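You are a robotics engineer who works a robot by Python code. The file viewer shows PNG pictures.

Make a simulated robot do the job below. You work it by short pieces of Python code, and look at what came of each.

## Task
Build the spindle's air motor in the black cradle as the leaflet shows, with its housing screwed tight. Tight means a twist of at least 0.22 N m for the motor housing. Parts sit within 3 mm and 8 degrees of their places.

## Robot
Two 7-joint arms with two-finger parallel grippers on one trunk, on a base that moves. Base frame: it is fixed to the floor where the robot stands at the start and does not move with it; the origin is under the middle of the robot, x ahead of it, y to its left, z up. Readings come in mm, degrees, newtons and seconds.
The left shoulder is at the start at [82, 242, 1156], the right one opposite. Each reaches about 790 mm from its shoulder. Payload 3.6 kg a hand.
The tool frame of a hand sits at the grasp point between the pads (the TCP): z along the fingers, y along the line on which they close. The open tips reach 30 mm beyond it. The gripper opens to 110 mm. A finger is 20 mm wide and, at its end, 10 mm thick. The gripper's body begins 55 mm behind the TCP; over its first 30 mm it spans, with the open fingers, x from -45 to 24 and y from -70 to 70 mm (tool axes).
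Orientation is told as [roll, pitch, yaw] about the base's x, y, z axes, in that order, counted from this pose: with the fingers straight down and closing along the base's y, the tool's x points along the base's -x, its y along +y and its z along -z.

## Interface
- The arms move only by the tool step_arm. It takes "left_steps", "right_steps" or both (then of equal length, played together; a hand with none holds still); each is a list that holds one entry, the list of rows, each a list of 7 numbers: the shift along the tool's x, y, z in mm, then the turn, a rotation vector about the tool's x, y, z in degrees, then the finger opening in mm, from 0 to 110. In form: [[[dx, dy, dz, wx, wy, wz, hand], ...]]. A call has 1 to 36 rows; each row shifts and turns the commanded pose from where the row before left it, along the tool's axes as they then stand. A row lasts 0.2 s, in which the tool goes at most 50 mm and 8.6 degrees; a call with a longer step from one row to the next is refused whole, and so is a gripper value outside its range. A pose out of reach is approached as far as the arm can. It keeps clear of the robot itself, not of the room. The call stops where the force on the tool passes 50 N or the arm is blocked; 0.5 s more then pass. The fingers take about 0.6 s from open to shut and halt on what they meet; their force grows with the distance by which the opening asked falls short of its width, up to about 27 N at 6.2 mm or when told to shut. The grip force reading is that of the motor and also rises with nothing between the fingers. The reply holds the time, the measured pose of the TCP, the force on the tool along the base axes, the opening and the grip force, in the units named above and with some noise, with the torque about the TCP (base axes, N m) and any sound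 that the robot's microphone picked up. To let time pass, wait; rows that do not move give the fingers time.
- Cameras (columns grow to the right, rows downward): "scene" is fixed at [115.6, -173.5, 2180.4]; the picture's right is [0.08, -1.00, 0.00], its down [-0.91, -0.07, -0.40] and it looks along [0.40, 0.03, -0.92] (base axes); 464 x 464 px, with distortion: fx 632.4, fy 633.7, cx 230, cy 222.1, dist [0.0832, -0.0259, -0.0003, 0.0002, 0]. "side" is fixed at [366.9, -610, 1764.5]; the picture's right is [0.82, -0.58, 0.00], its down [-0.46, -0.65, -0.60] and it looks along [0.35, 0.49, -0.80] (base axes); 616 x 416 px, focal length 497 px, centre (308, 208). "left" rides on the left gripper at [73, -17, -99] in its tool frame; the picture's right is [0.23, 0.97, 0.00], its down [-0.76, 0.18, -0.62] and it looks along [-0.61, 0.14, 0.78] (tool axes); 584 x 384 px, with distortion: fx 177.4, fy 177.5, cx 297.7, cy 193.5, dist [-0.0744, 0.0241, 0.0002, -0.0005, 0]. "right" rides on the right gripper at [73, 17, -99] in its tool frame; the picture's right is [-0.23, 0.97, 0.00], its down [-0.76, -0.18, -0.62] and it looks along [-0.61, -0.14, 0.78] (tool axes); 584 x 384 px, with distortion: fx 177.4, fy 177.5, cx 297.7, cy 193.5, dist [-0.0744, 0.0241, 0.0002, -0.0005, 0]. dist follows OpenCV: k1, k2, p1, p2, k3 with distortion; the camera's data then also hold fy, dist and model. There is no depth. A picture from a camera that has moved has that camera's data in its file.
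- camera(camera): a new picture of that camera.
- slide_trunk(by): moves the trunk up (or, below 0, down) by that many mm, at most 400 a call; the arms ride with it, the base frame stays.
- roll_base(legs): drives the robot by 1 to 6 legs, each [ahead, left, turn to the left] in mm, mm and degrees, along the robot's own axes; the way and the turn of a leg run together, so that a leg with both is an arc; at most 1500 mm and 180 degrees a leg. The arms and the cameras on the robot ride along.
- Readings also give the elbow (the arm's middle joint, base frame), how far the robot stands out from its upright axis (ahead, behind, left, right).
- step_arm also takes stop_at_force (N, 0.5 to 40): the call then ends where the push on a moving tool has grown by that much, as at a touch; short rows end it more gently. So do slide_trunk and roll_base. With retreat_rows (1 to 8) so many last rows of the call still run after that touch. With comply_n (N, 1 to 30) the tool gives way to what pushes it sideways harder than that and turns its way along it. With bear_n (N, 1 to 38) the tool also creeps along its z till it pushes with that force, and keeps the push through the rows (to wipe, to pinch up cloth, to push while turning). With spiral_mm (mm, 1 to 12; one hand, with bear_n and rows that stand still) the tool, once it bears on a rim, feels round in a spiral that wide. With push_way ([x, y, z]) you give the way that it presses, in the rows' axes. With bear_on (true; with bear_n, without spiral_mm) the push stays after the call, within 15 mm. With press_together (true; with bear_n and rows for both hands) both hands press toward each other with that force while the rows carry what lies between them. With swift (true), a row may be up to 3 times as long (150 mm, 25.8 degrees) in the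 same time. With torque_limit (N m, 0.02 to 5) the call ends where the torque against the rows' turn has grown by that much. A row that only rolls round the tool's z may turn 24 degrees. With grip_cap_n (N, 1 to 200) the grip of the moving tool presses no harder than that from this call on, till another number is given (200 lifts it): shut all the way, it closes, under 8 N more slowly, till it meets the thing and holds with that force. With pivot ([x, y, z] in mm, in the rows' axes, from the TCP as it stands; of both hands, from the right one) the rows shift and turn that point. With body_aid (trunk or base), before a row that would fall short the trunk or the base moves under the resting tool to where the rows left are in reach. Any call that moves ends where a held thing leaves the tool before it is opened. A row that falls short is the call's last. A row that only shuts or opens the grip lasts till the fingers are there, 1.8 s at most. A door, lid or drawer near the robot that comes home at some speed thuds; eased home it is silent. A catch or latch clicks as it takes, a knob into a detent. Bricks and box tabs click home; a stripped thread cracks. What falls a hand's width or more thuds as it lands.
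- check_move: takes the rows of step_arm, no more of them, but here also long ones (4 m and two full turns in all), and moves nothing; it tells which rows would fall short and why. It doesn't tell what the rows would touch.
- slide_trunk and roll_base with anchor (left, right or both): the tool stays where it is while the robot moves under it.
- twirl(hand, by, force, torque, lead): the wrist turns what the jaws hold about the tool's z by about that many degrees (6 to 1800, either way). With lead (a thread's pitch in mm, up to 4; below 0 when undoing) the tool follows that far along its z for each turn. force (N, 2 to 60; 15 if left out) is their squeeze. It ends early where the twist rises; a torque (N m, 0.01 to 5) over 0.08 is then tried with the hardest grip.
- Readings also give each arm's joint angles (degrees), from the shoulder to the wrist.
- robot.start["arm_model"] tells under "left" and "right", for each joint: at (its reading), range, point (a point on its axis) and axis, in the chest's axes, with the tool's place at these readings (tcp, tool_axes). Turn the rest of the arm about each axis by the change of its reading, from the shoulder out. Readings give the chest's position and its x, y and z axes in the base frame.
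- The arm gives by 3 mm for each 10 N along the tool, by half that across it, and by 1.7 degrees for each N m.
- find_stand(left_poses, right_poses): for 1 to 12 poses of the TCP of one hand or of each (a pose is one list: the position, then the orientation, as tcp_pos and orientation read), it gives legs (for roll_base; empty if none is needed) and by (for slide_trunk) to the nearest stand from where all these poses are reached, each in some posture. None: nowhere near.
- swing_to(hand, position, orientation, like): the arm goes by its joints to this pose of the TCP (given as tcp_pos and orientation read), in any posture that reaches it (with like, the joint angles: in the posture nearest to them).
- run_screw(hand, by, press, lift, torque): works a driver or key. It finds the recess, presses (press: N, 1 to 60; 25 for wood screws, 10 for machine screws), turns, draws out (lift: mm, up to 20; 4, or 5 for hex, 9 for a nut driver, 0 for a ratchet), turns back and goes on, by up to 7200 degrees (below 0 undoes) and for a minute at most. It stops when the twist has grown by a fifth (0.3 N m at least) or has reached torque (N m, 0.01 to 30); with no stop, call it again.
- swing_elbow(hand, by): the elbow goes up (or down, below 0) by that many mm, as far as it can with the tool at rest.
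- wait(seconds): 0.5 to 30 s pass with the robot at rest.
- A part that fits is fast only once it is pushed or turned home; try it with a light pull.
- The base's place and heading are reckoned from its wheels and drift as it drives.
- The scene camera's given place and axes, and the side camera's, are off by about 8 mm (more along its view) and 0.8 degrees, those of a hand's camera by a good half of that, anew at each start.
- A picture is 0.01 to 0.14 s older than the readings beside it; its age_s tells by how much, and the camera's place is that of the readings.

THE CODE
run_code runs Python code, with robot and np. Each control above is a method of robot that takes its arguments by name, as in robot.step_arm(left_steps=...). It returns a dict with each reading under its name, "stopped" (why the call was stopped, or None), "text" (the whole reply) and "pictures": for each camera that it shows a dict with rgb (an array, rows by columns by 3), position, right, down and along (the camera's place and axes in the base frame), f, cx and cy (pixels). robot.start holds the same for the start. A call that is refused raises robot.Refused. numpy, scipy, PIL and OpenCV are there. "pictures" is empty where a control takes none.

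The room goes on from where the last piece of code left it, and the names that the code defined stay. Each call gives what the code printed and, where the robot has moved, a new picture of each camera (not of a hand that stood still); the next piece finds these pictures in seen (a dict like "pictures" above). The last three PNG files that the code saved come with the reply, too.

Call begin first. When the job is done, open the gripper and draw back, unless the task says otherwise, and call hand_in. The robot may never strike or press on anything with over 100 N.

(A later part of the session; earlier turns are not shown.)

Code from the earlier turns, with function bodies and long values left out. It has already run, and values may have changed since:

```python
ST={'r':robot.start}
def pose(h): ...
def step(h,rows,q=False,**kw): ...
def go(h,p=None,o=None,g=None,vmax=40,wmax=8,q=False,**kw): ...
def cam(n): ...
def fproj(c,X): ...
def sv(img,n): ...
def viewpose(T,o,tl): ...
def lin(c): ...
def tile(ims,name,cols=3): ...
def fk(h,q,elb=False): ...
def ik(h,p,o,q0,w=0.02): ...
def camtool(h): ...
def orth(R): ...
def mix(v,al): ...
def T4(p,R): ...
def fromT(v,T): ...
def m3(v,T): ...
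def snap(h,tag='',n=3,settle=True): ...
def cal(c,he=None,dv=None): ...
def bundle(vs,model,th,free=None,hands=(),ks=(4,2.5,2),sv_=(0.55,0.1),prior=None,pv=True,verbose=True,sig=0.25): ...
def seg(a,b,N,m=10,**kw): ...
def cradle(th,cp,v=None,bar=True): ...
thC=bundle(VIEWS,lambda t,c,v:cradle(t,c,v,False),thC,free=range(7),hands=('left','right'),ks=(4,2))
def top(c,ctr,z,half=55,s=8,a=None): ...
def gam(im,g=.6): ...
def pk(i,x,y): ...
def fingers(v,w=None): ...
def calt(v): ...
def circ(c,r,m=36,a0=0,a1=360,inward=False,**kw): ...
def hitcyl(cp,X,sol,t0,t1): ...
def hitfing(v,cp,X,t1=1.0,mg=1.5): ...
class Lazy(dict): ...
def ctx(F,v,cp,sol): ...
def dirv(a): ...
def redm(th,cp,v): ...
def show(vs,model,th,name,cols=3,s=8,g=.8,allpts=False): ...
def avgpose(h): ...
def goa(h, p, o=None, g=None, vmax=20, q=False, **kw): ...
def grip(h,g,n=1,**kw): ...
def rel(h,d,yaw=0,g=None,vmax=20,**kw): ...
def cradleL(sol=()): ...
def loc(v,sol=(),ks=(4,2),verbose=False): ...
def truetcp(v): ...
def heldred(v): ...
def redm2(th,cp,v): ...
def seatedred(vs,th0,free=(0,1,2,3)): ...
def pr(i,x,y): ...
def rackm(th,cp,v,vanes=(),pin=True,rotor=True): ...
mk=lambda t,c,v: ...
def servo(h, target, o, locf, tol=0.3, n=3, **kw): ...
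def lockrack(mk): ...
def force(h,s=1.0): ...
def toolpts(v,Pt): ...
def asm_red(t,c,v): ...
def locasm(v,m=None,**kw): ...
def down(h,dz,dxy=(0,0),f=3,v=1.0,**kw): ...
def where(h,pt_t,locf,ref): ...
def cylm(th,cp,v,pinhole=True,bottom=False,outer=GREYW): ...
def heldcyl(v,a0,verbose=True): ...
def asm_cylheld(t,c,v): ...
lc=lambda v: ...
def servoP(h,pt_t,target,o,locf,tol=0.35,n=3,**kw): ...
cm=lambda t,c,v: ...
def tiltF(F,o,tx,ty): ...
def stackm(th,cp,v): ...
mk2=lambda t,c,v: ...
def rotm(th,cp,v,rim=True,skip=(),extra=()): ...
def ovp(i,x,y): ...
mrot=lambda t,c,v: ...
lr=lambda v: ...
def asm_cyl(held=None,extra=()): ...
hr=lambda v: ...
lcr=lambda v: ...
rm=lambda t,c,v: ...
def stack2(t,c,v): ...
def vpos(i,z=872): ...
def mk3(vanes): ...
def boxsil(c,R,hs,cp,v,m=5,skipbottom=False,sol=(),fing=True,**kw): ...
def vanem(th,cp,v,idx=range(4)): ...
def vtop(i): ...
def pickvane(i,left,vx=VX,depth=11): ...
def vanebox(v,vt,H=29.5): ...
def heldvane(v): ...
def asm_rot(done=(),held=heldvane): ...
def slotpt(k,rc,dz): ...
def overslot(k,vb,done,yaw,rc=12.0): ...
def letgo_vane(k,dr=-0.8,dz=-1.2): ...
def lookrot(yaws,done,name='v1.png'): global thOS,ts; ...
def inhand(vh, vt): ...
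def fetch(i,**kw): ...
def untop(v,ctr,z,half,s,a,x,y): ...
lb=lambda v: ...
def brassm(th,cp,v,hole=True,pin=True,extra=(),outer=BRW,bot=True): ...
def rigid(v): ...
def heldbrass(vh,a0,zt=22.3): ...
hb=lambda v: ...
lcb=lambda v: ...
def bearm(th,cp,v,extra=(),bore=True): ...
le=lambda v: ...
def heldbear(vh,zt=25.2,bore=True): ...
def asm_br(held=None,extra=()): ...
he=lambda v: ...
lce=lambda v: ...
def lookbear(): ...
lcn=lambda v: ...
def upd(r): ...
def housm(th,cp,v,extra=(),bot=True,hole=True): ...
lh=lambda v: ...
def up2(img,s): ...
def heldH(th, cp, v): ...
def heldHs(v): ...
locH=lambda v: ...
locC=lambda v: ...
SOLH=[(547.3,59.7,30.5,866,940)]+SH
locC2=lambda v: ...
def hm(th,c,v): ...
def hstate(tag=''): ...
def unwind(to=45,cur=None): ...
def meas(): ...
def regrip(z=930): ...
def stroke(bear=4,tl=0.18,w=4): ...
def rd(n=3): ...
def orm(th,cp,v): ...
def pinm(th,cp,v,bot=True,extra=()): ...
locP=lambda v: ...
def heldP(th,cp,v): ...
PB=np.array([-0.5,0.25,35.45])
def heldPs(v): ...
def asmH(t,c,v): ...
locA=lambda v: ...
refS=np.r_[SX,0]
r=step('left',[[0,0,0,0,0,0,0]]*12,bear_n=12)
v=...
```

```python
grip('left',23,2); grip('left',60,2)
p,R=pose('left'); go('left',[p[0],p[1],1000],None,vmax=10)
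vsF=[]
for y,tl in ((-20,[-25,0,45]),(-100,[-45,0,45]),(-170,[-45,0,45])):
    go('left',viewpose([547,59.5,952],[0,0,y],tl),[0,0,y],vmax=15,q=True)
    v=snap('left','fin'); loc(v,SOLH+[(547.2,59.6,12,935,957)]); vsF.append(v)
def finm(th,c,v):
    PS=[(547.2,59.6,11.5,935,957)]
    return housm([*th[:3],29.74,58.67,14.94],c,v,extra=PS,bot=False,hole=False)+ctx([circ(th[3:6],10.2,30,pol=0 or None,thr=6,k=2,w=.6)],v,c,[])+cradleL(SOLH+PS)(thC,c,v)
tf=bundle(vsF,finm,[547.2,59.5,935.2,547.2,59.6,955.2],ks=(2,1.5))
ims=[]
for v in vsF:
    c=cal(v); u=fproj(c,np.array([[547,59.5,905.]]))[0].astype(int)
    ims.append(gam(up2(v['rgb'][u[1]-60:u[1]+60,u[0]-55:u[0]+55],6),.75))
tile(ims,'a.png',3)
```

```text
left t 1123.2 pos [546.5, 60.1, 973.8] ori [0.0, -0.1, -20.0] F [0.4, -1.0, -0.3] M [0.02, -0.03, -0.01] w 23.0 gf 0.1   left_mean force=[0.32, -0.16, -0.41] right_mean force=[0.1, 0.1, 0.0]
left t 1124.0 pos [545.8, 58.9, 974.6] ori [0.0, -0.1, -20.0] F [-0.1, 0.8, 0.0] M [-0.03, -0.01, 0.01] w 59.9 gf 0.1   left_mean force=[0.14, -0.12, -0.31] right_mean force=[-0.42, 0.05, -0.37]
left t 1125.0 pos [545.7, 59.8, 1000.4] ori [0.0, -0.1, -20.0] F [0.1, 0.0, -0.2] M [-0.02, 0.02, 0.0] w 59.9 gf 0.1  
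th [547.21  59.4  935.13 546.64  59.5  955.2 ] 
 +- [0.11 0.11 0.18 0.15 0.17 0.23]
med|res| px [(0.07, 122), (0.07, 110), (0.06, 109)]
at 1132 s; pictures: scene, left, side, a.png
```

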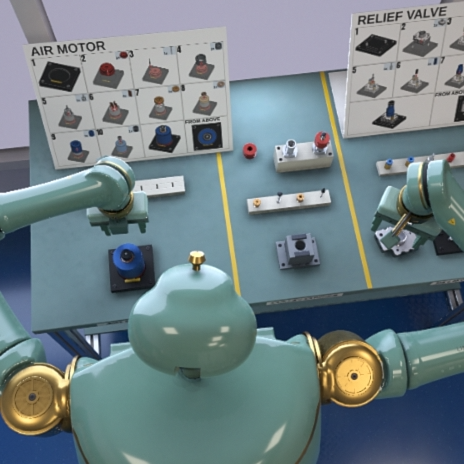

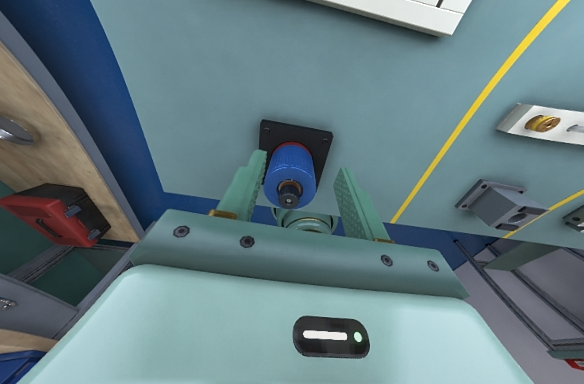

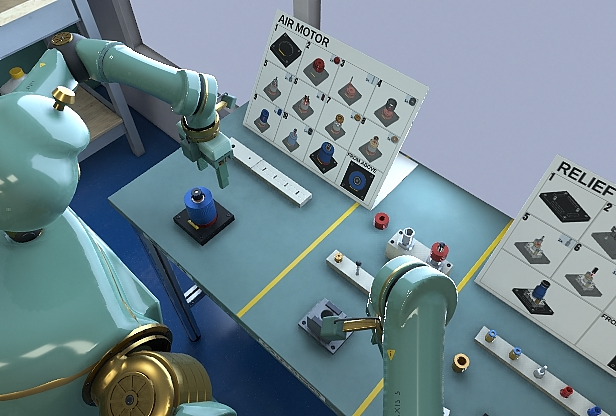

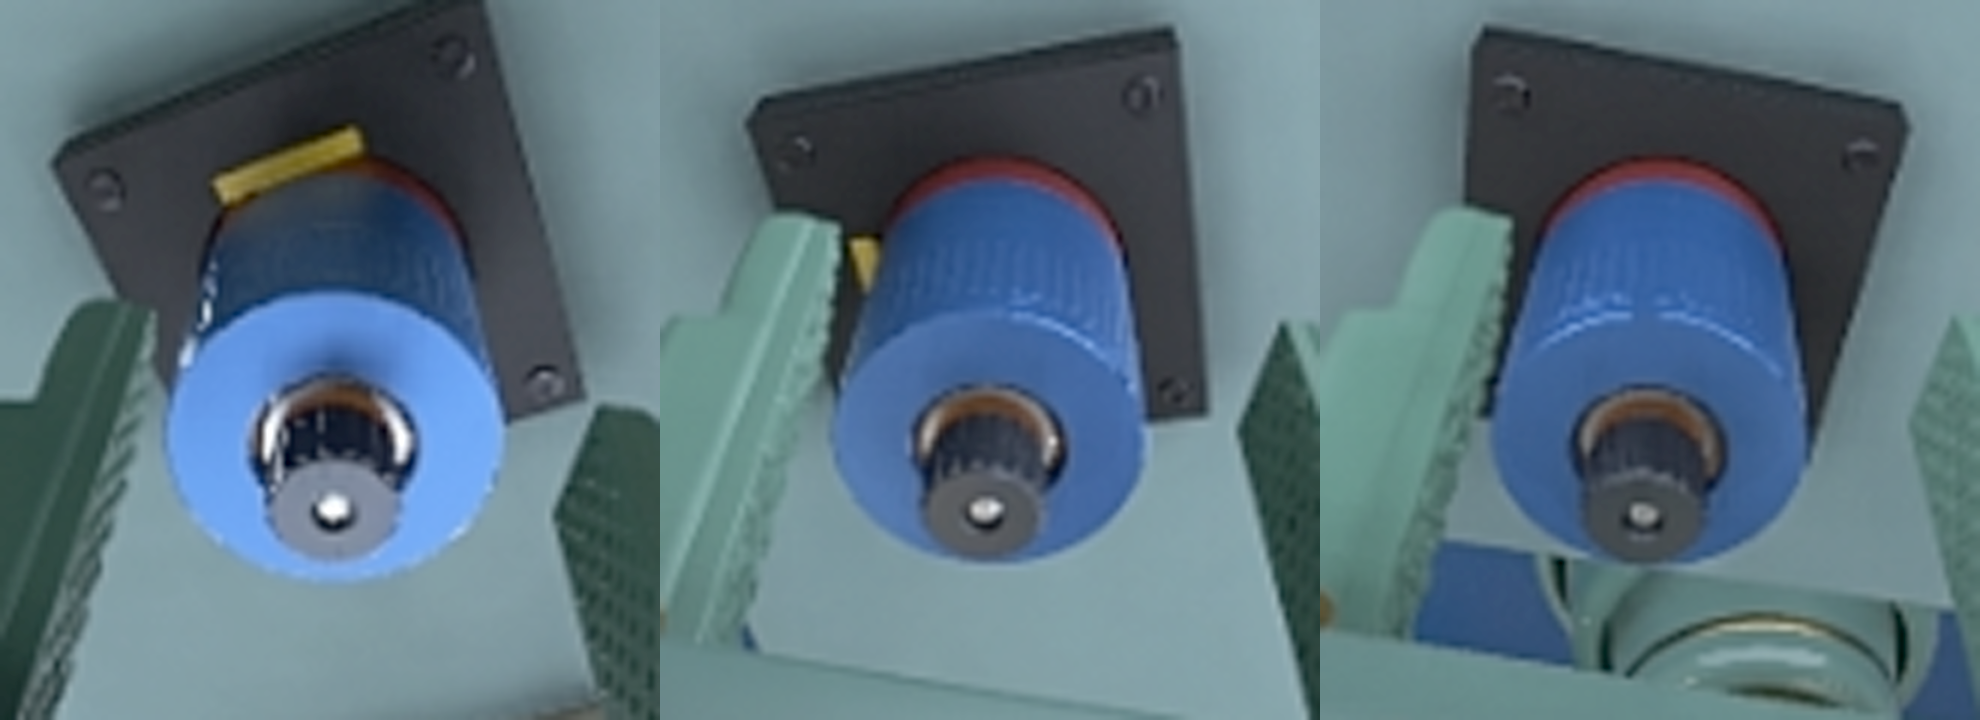

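```python
p,R=pose('left')
go('left',[p[0],p[1],1080],None,vmax=20,q=True)
go('left',[570,120,1090],[0,0,-80],vmax=25,q=True)
go('left',[540,230,1100],[0,0,10],g=80,vmax=25)
print(force('left'))
a=cam('scene');b=cam('side')
sp=robot.start['pictures']
tile([up2(sp['scene']['rgb'],2),up2(a['rgb'],2)],'a.png',2)
tile([up2(sp['side']['rgb'],2),up2(b['rgb'],2)],'b.png',1)
tile([up2(b['rgb'][130:210,300:385],10),up2(b['rgb'][175:255,160:245],10)],'c.png',2)
```

```text
left t 1139.1 pos [538.5, 229.6, 1101.5] ori [0.0, 0.2, 10.2] F [0.5, 0.4, -0.6] M [-0.02, 0.01, -0.05] w 80.1 gf 0.1  
[0.21 0.13 0.44]
at 1140 s; pictures: scene, left, side, a.png, b.png, c.png
```

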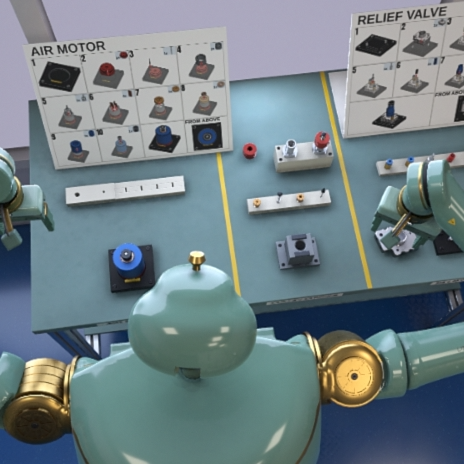

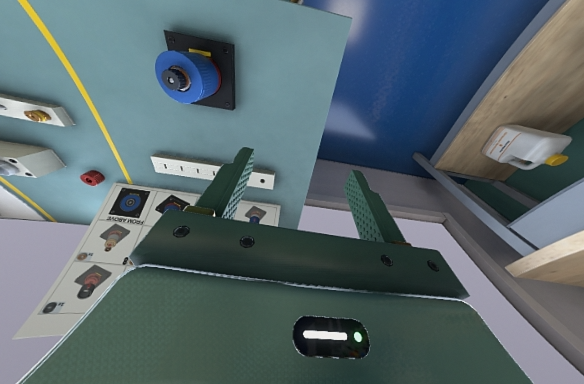

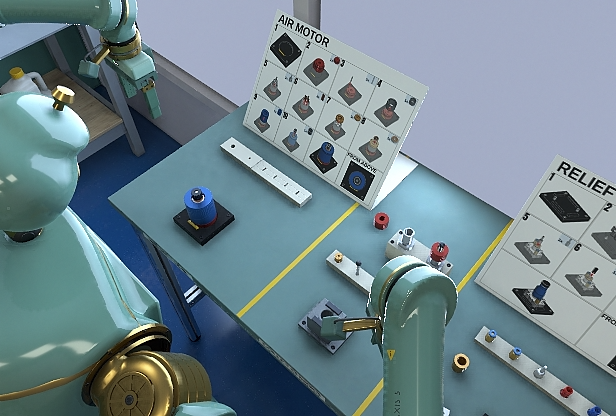

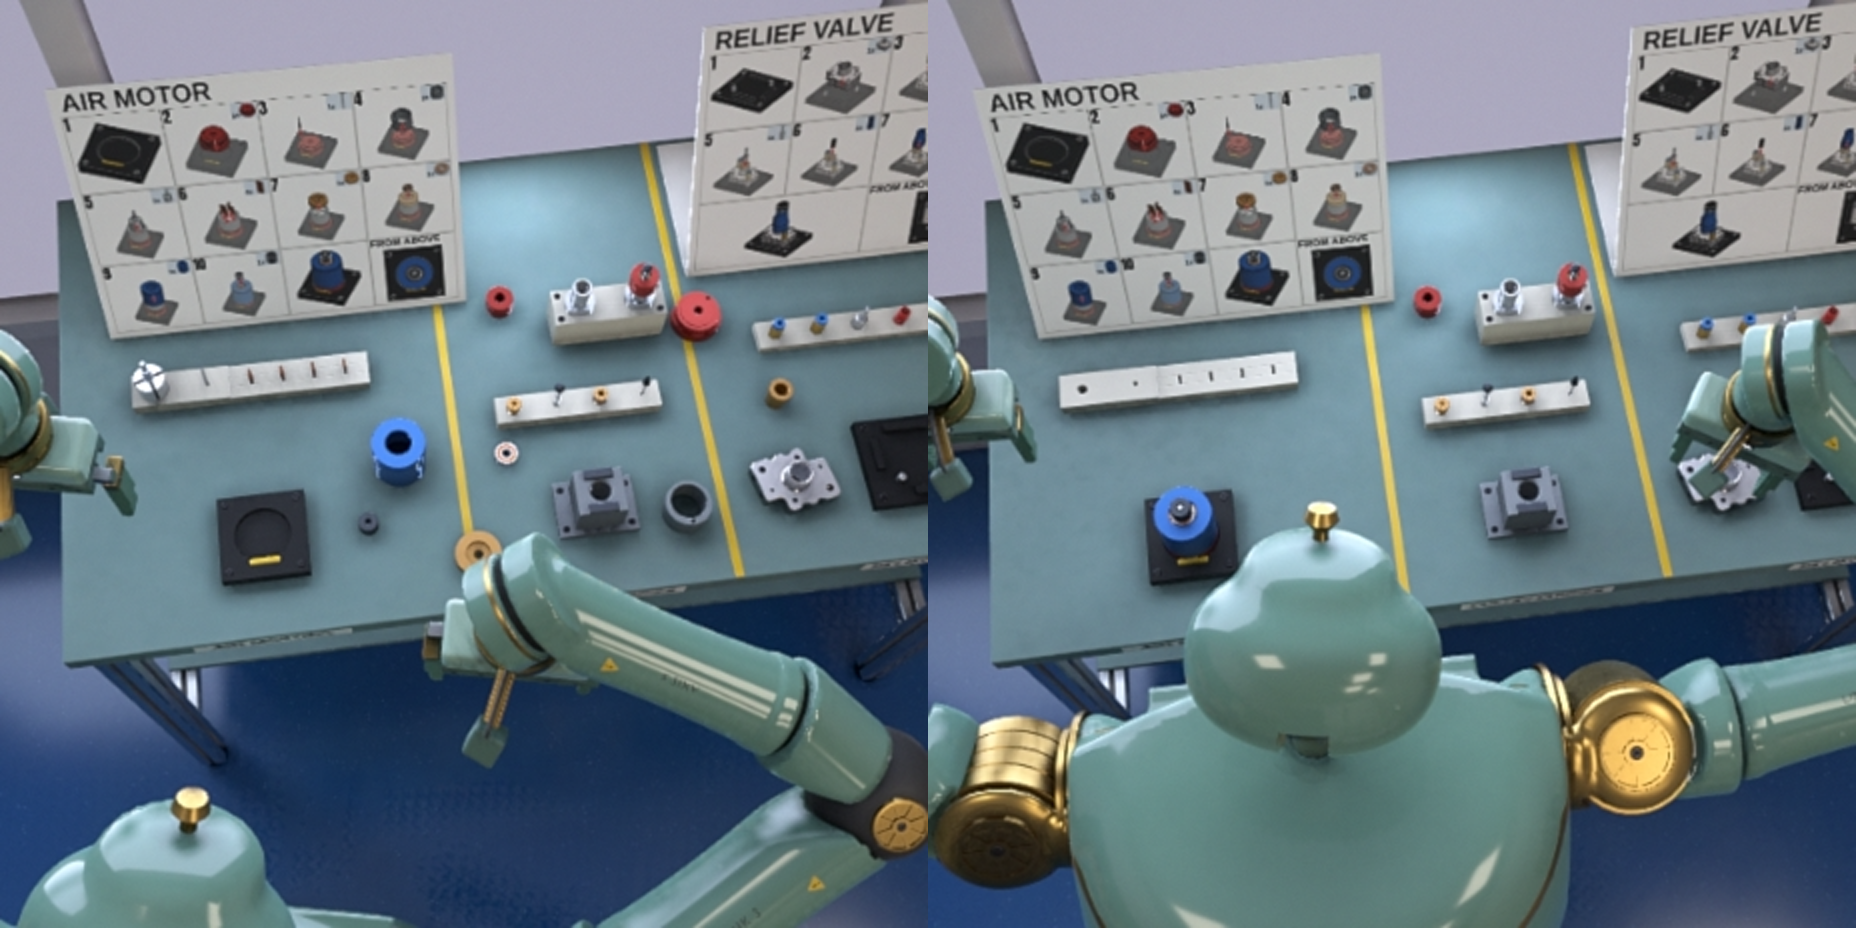

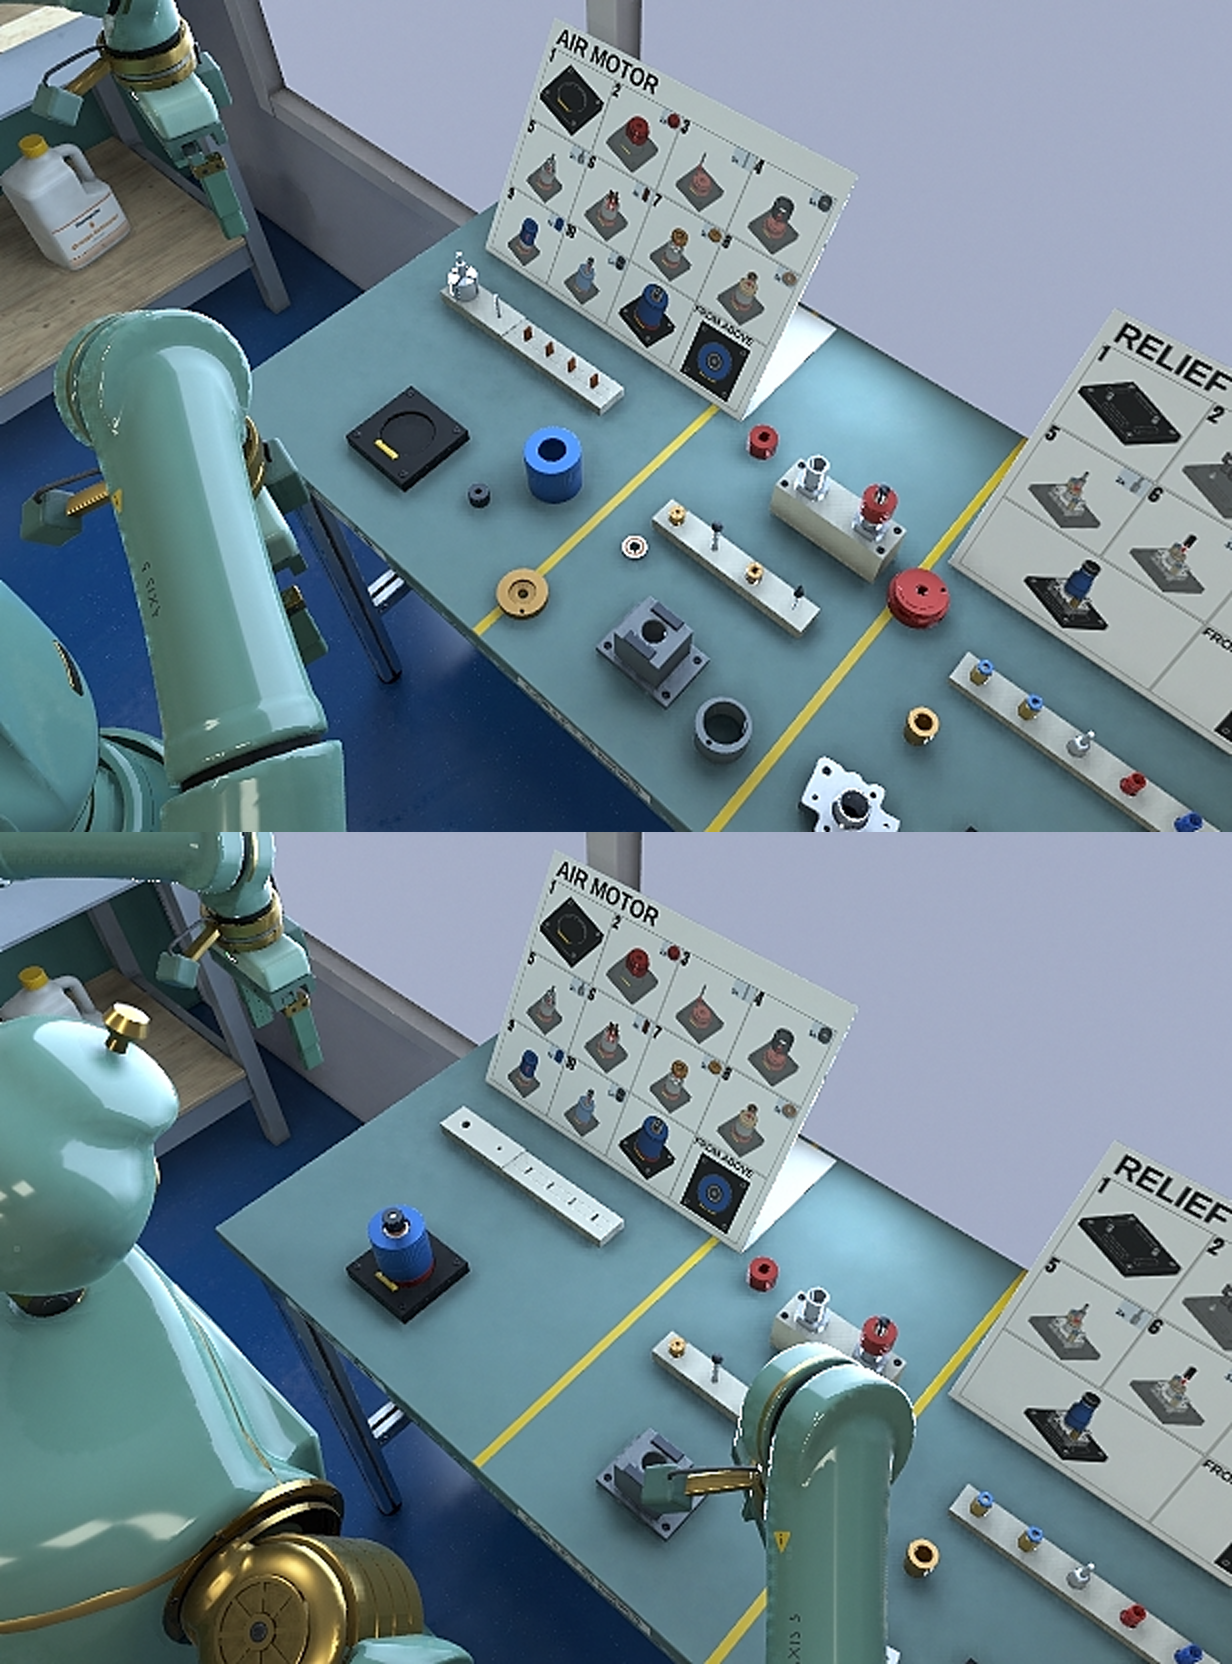

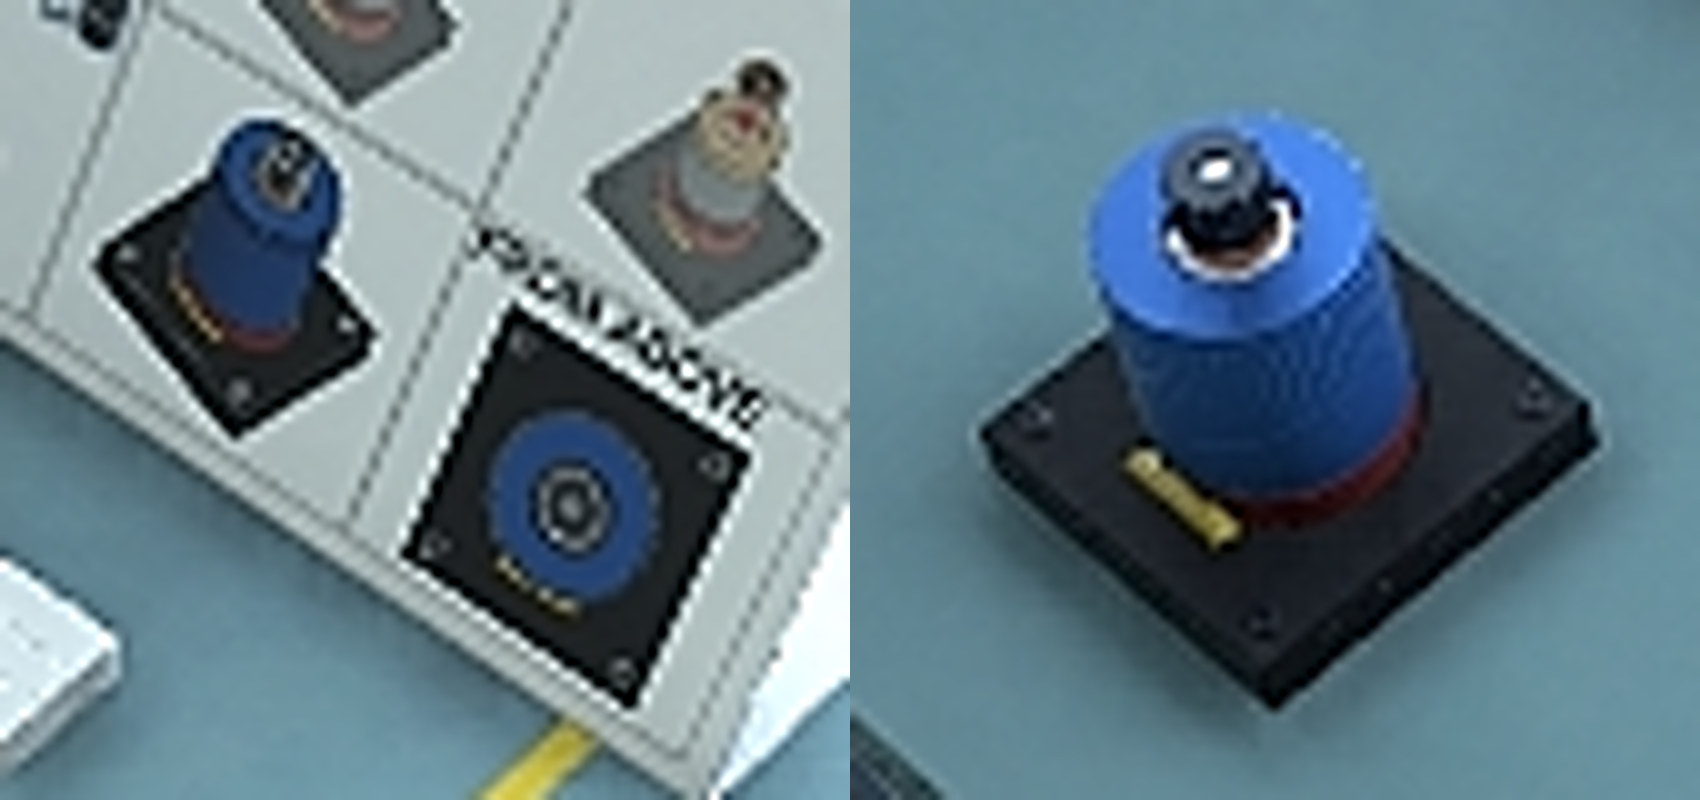

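Request:
hand_in()

```text
Handed in.
```

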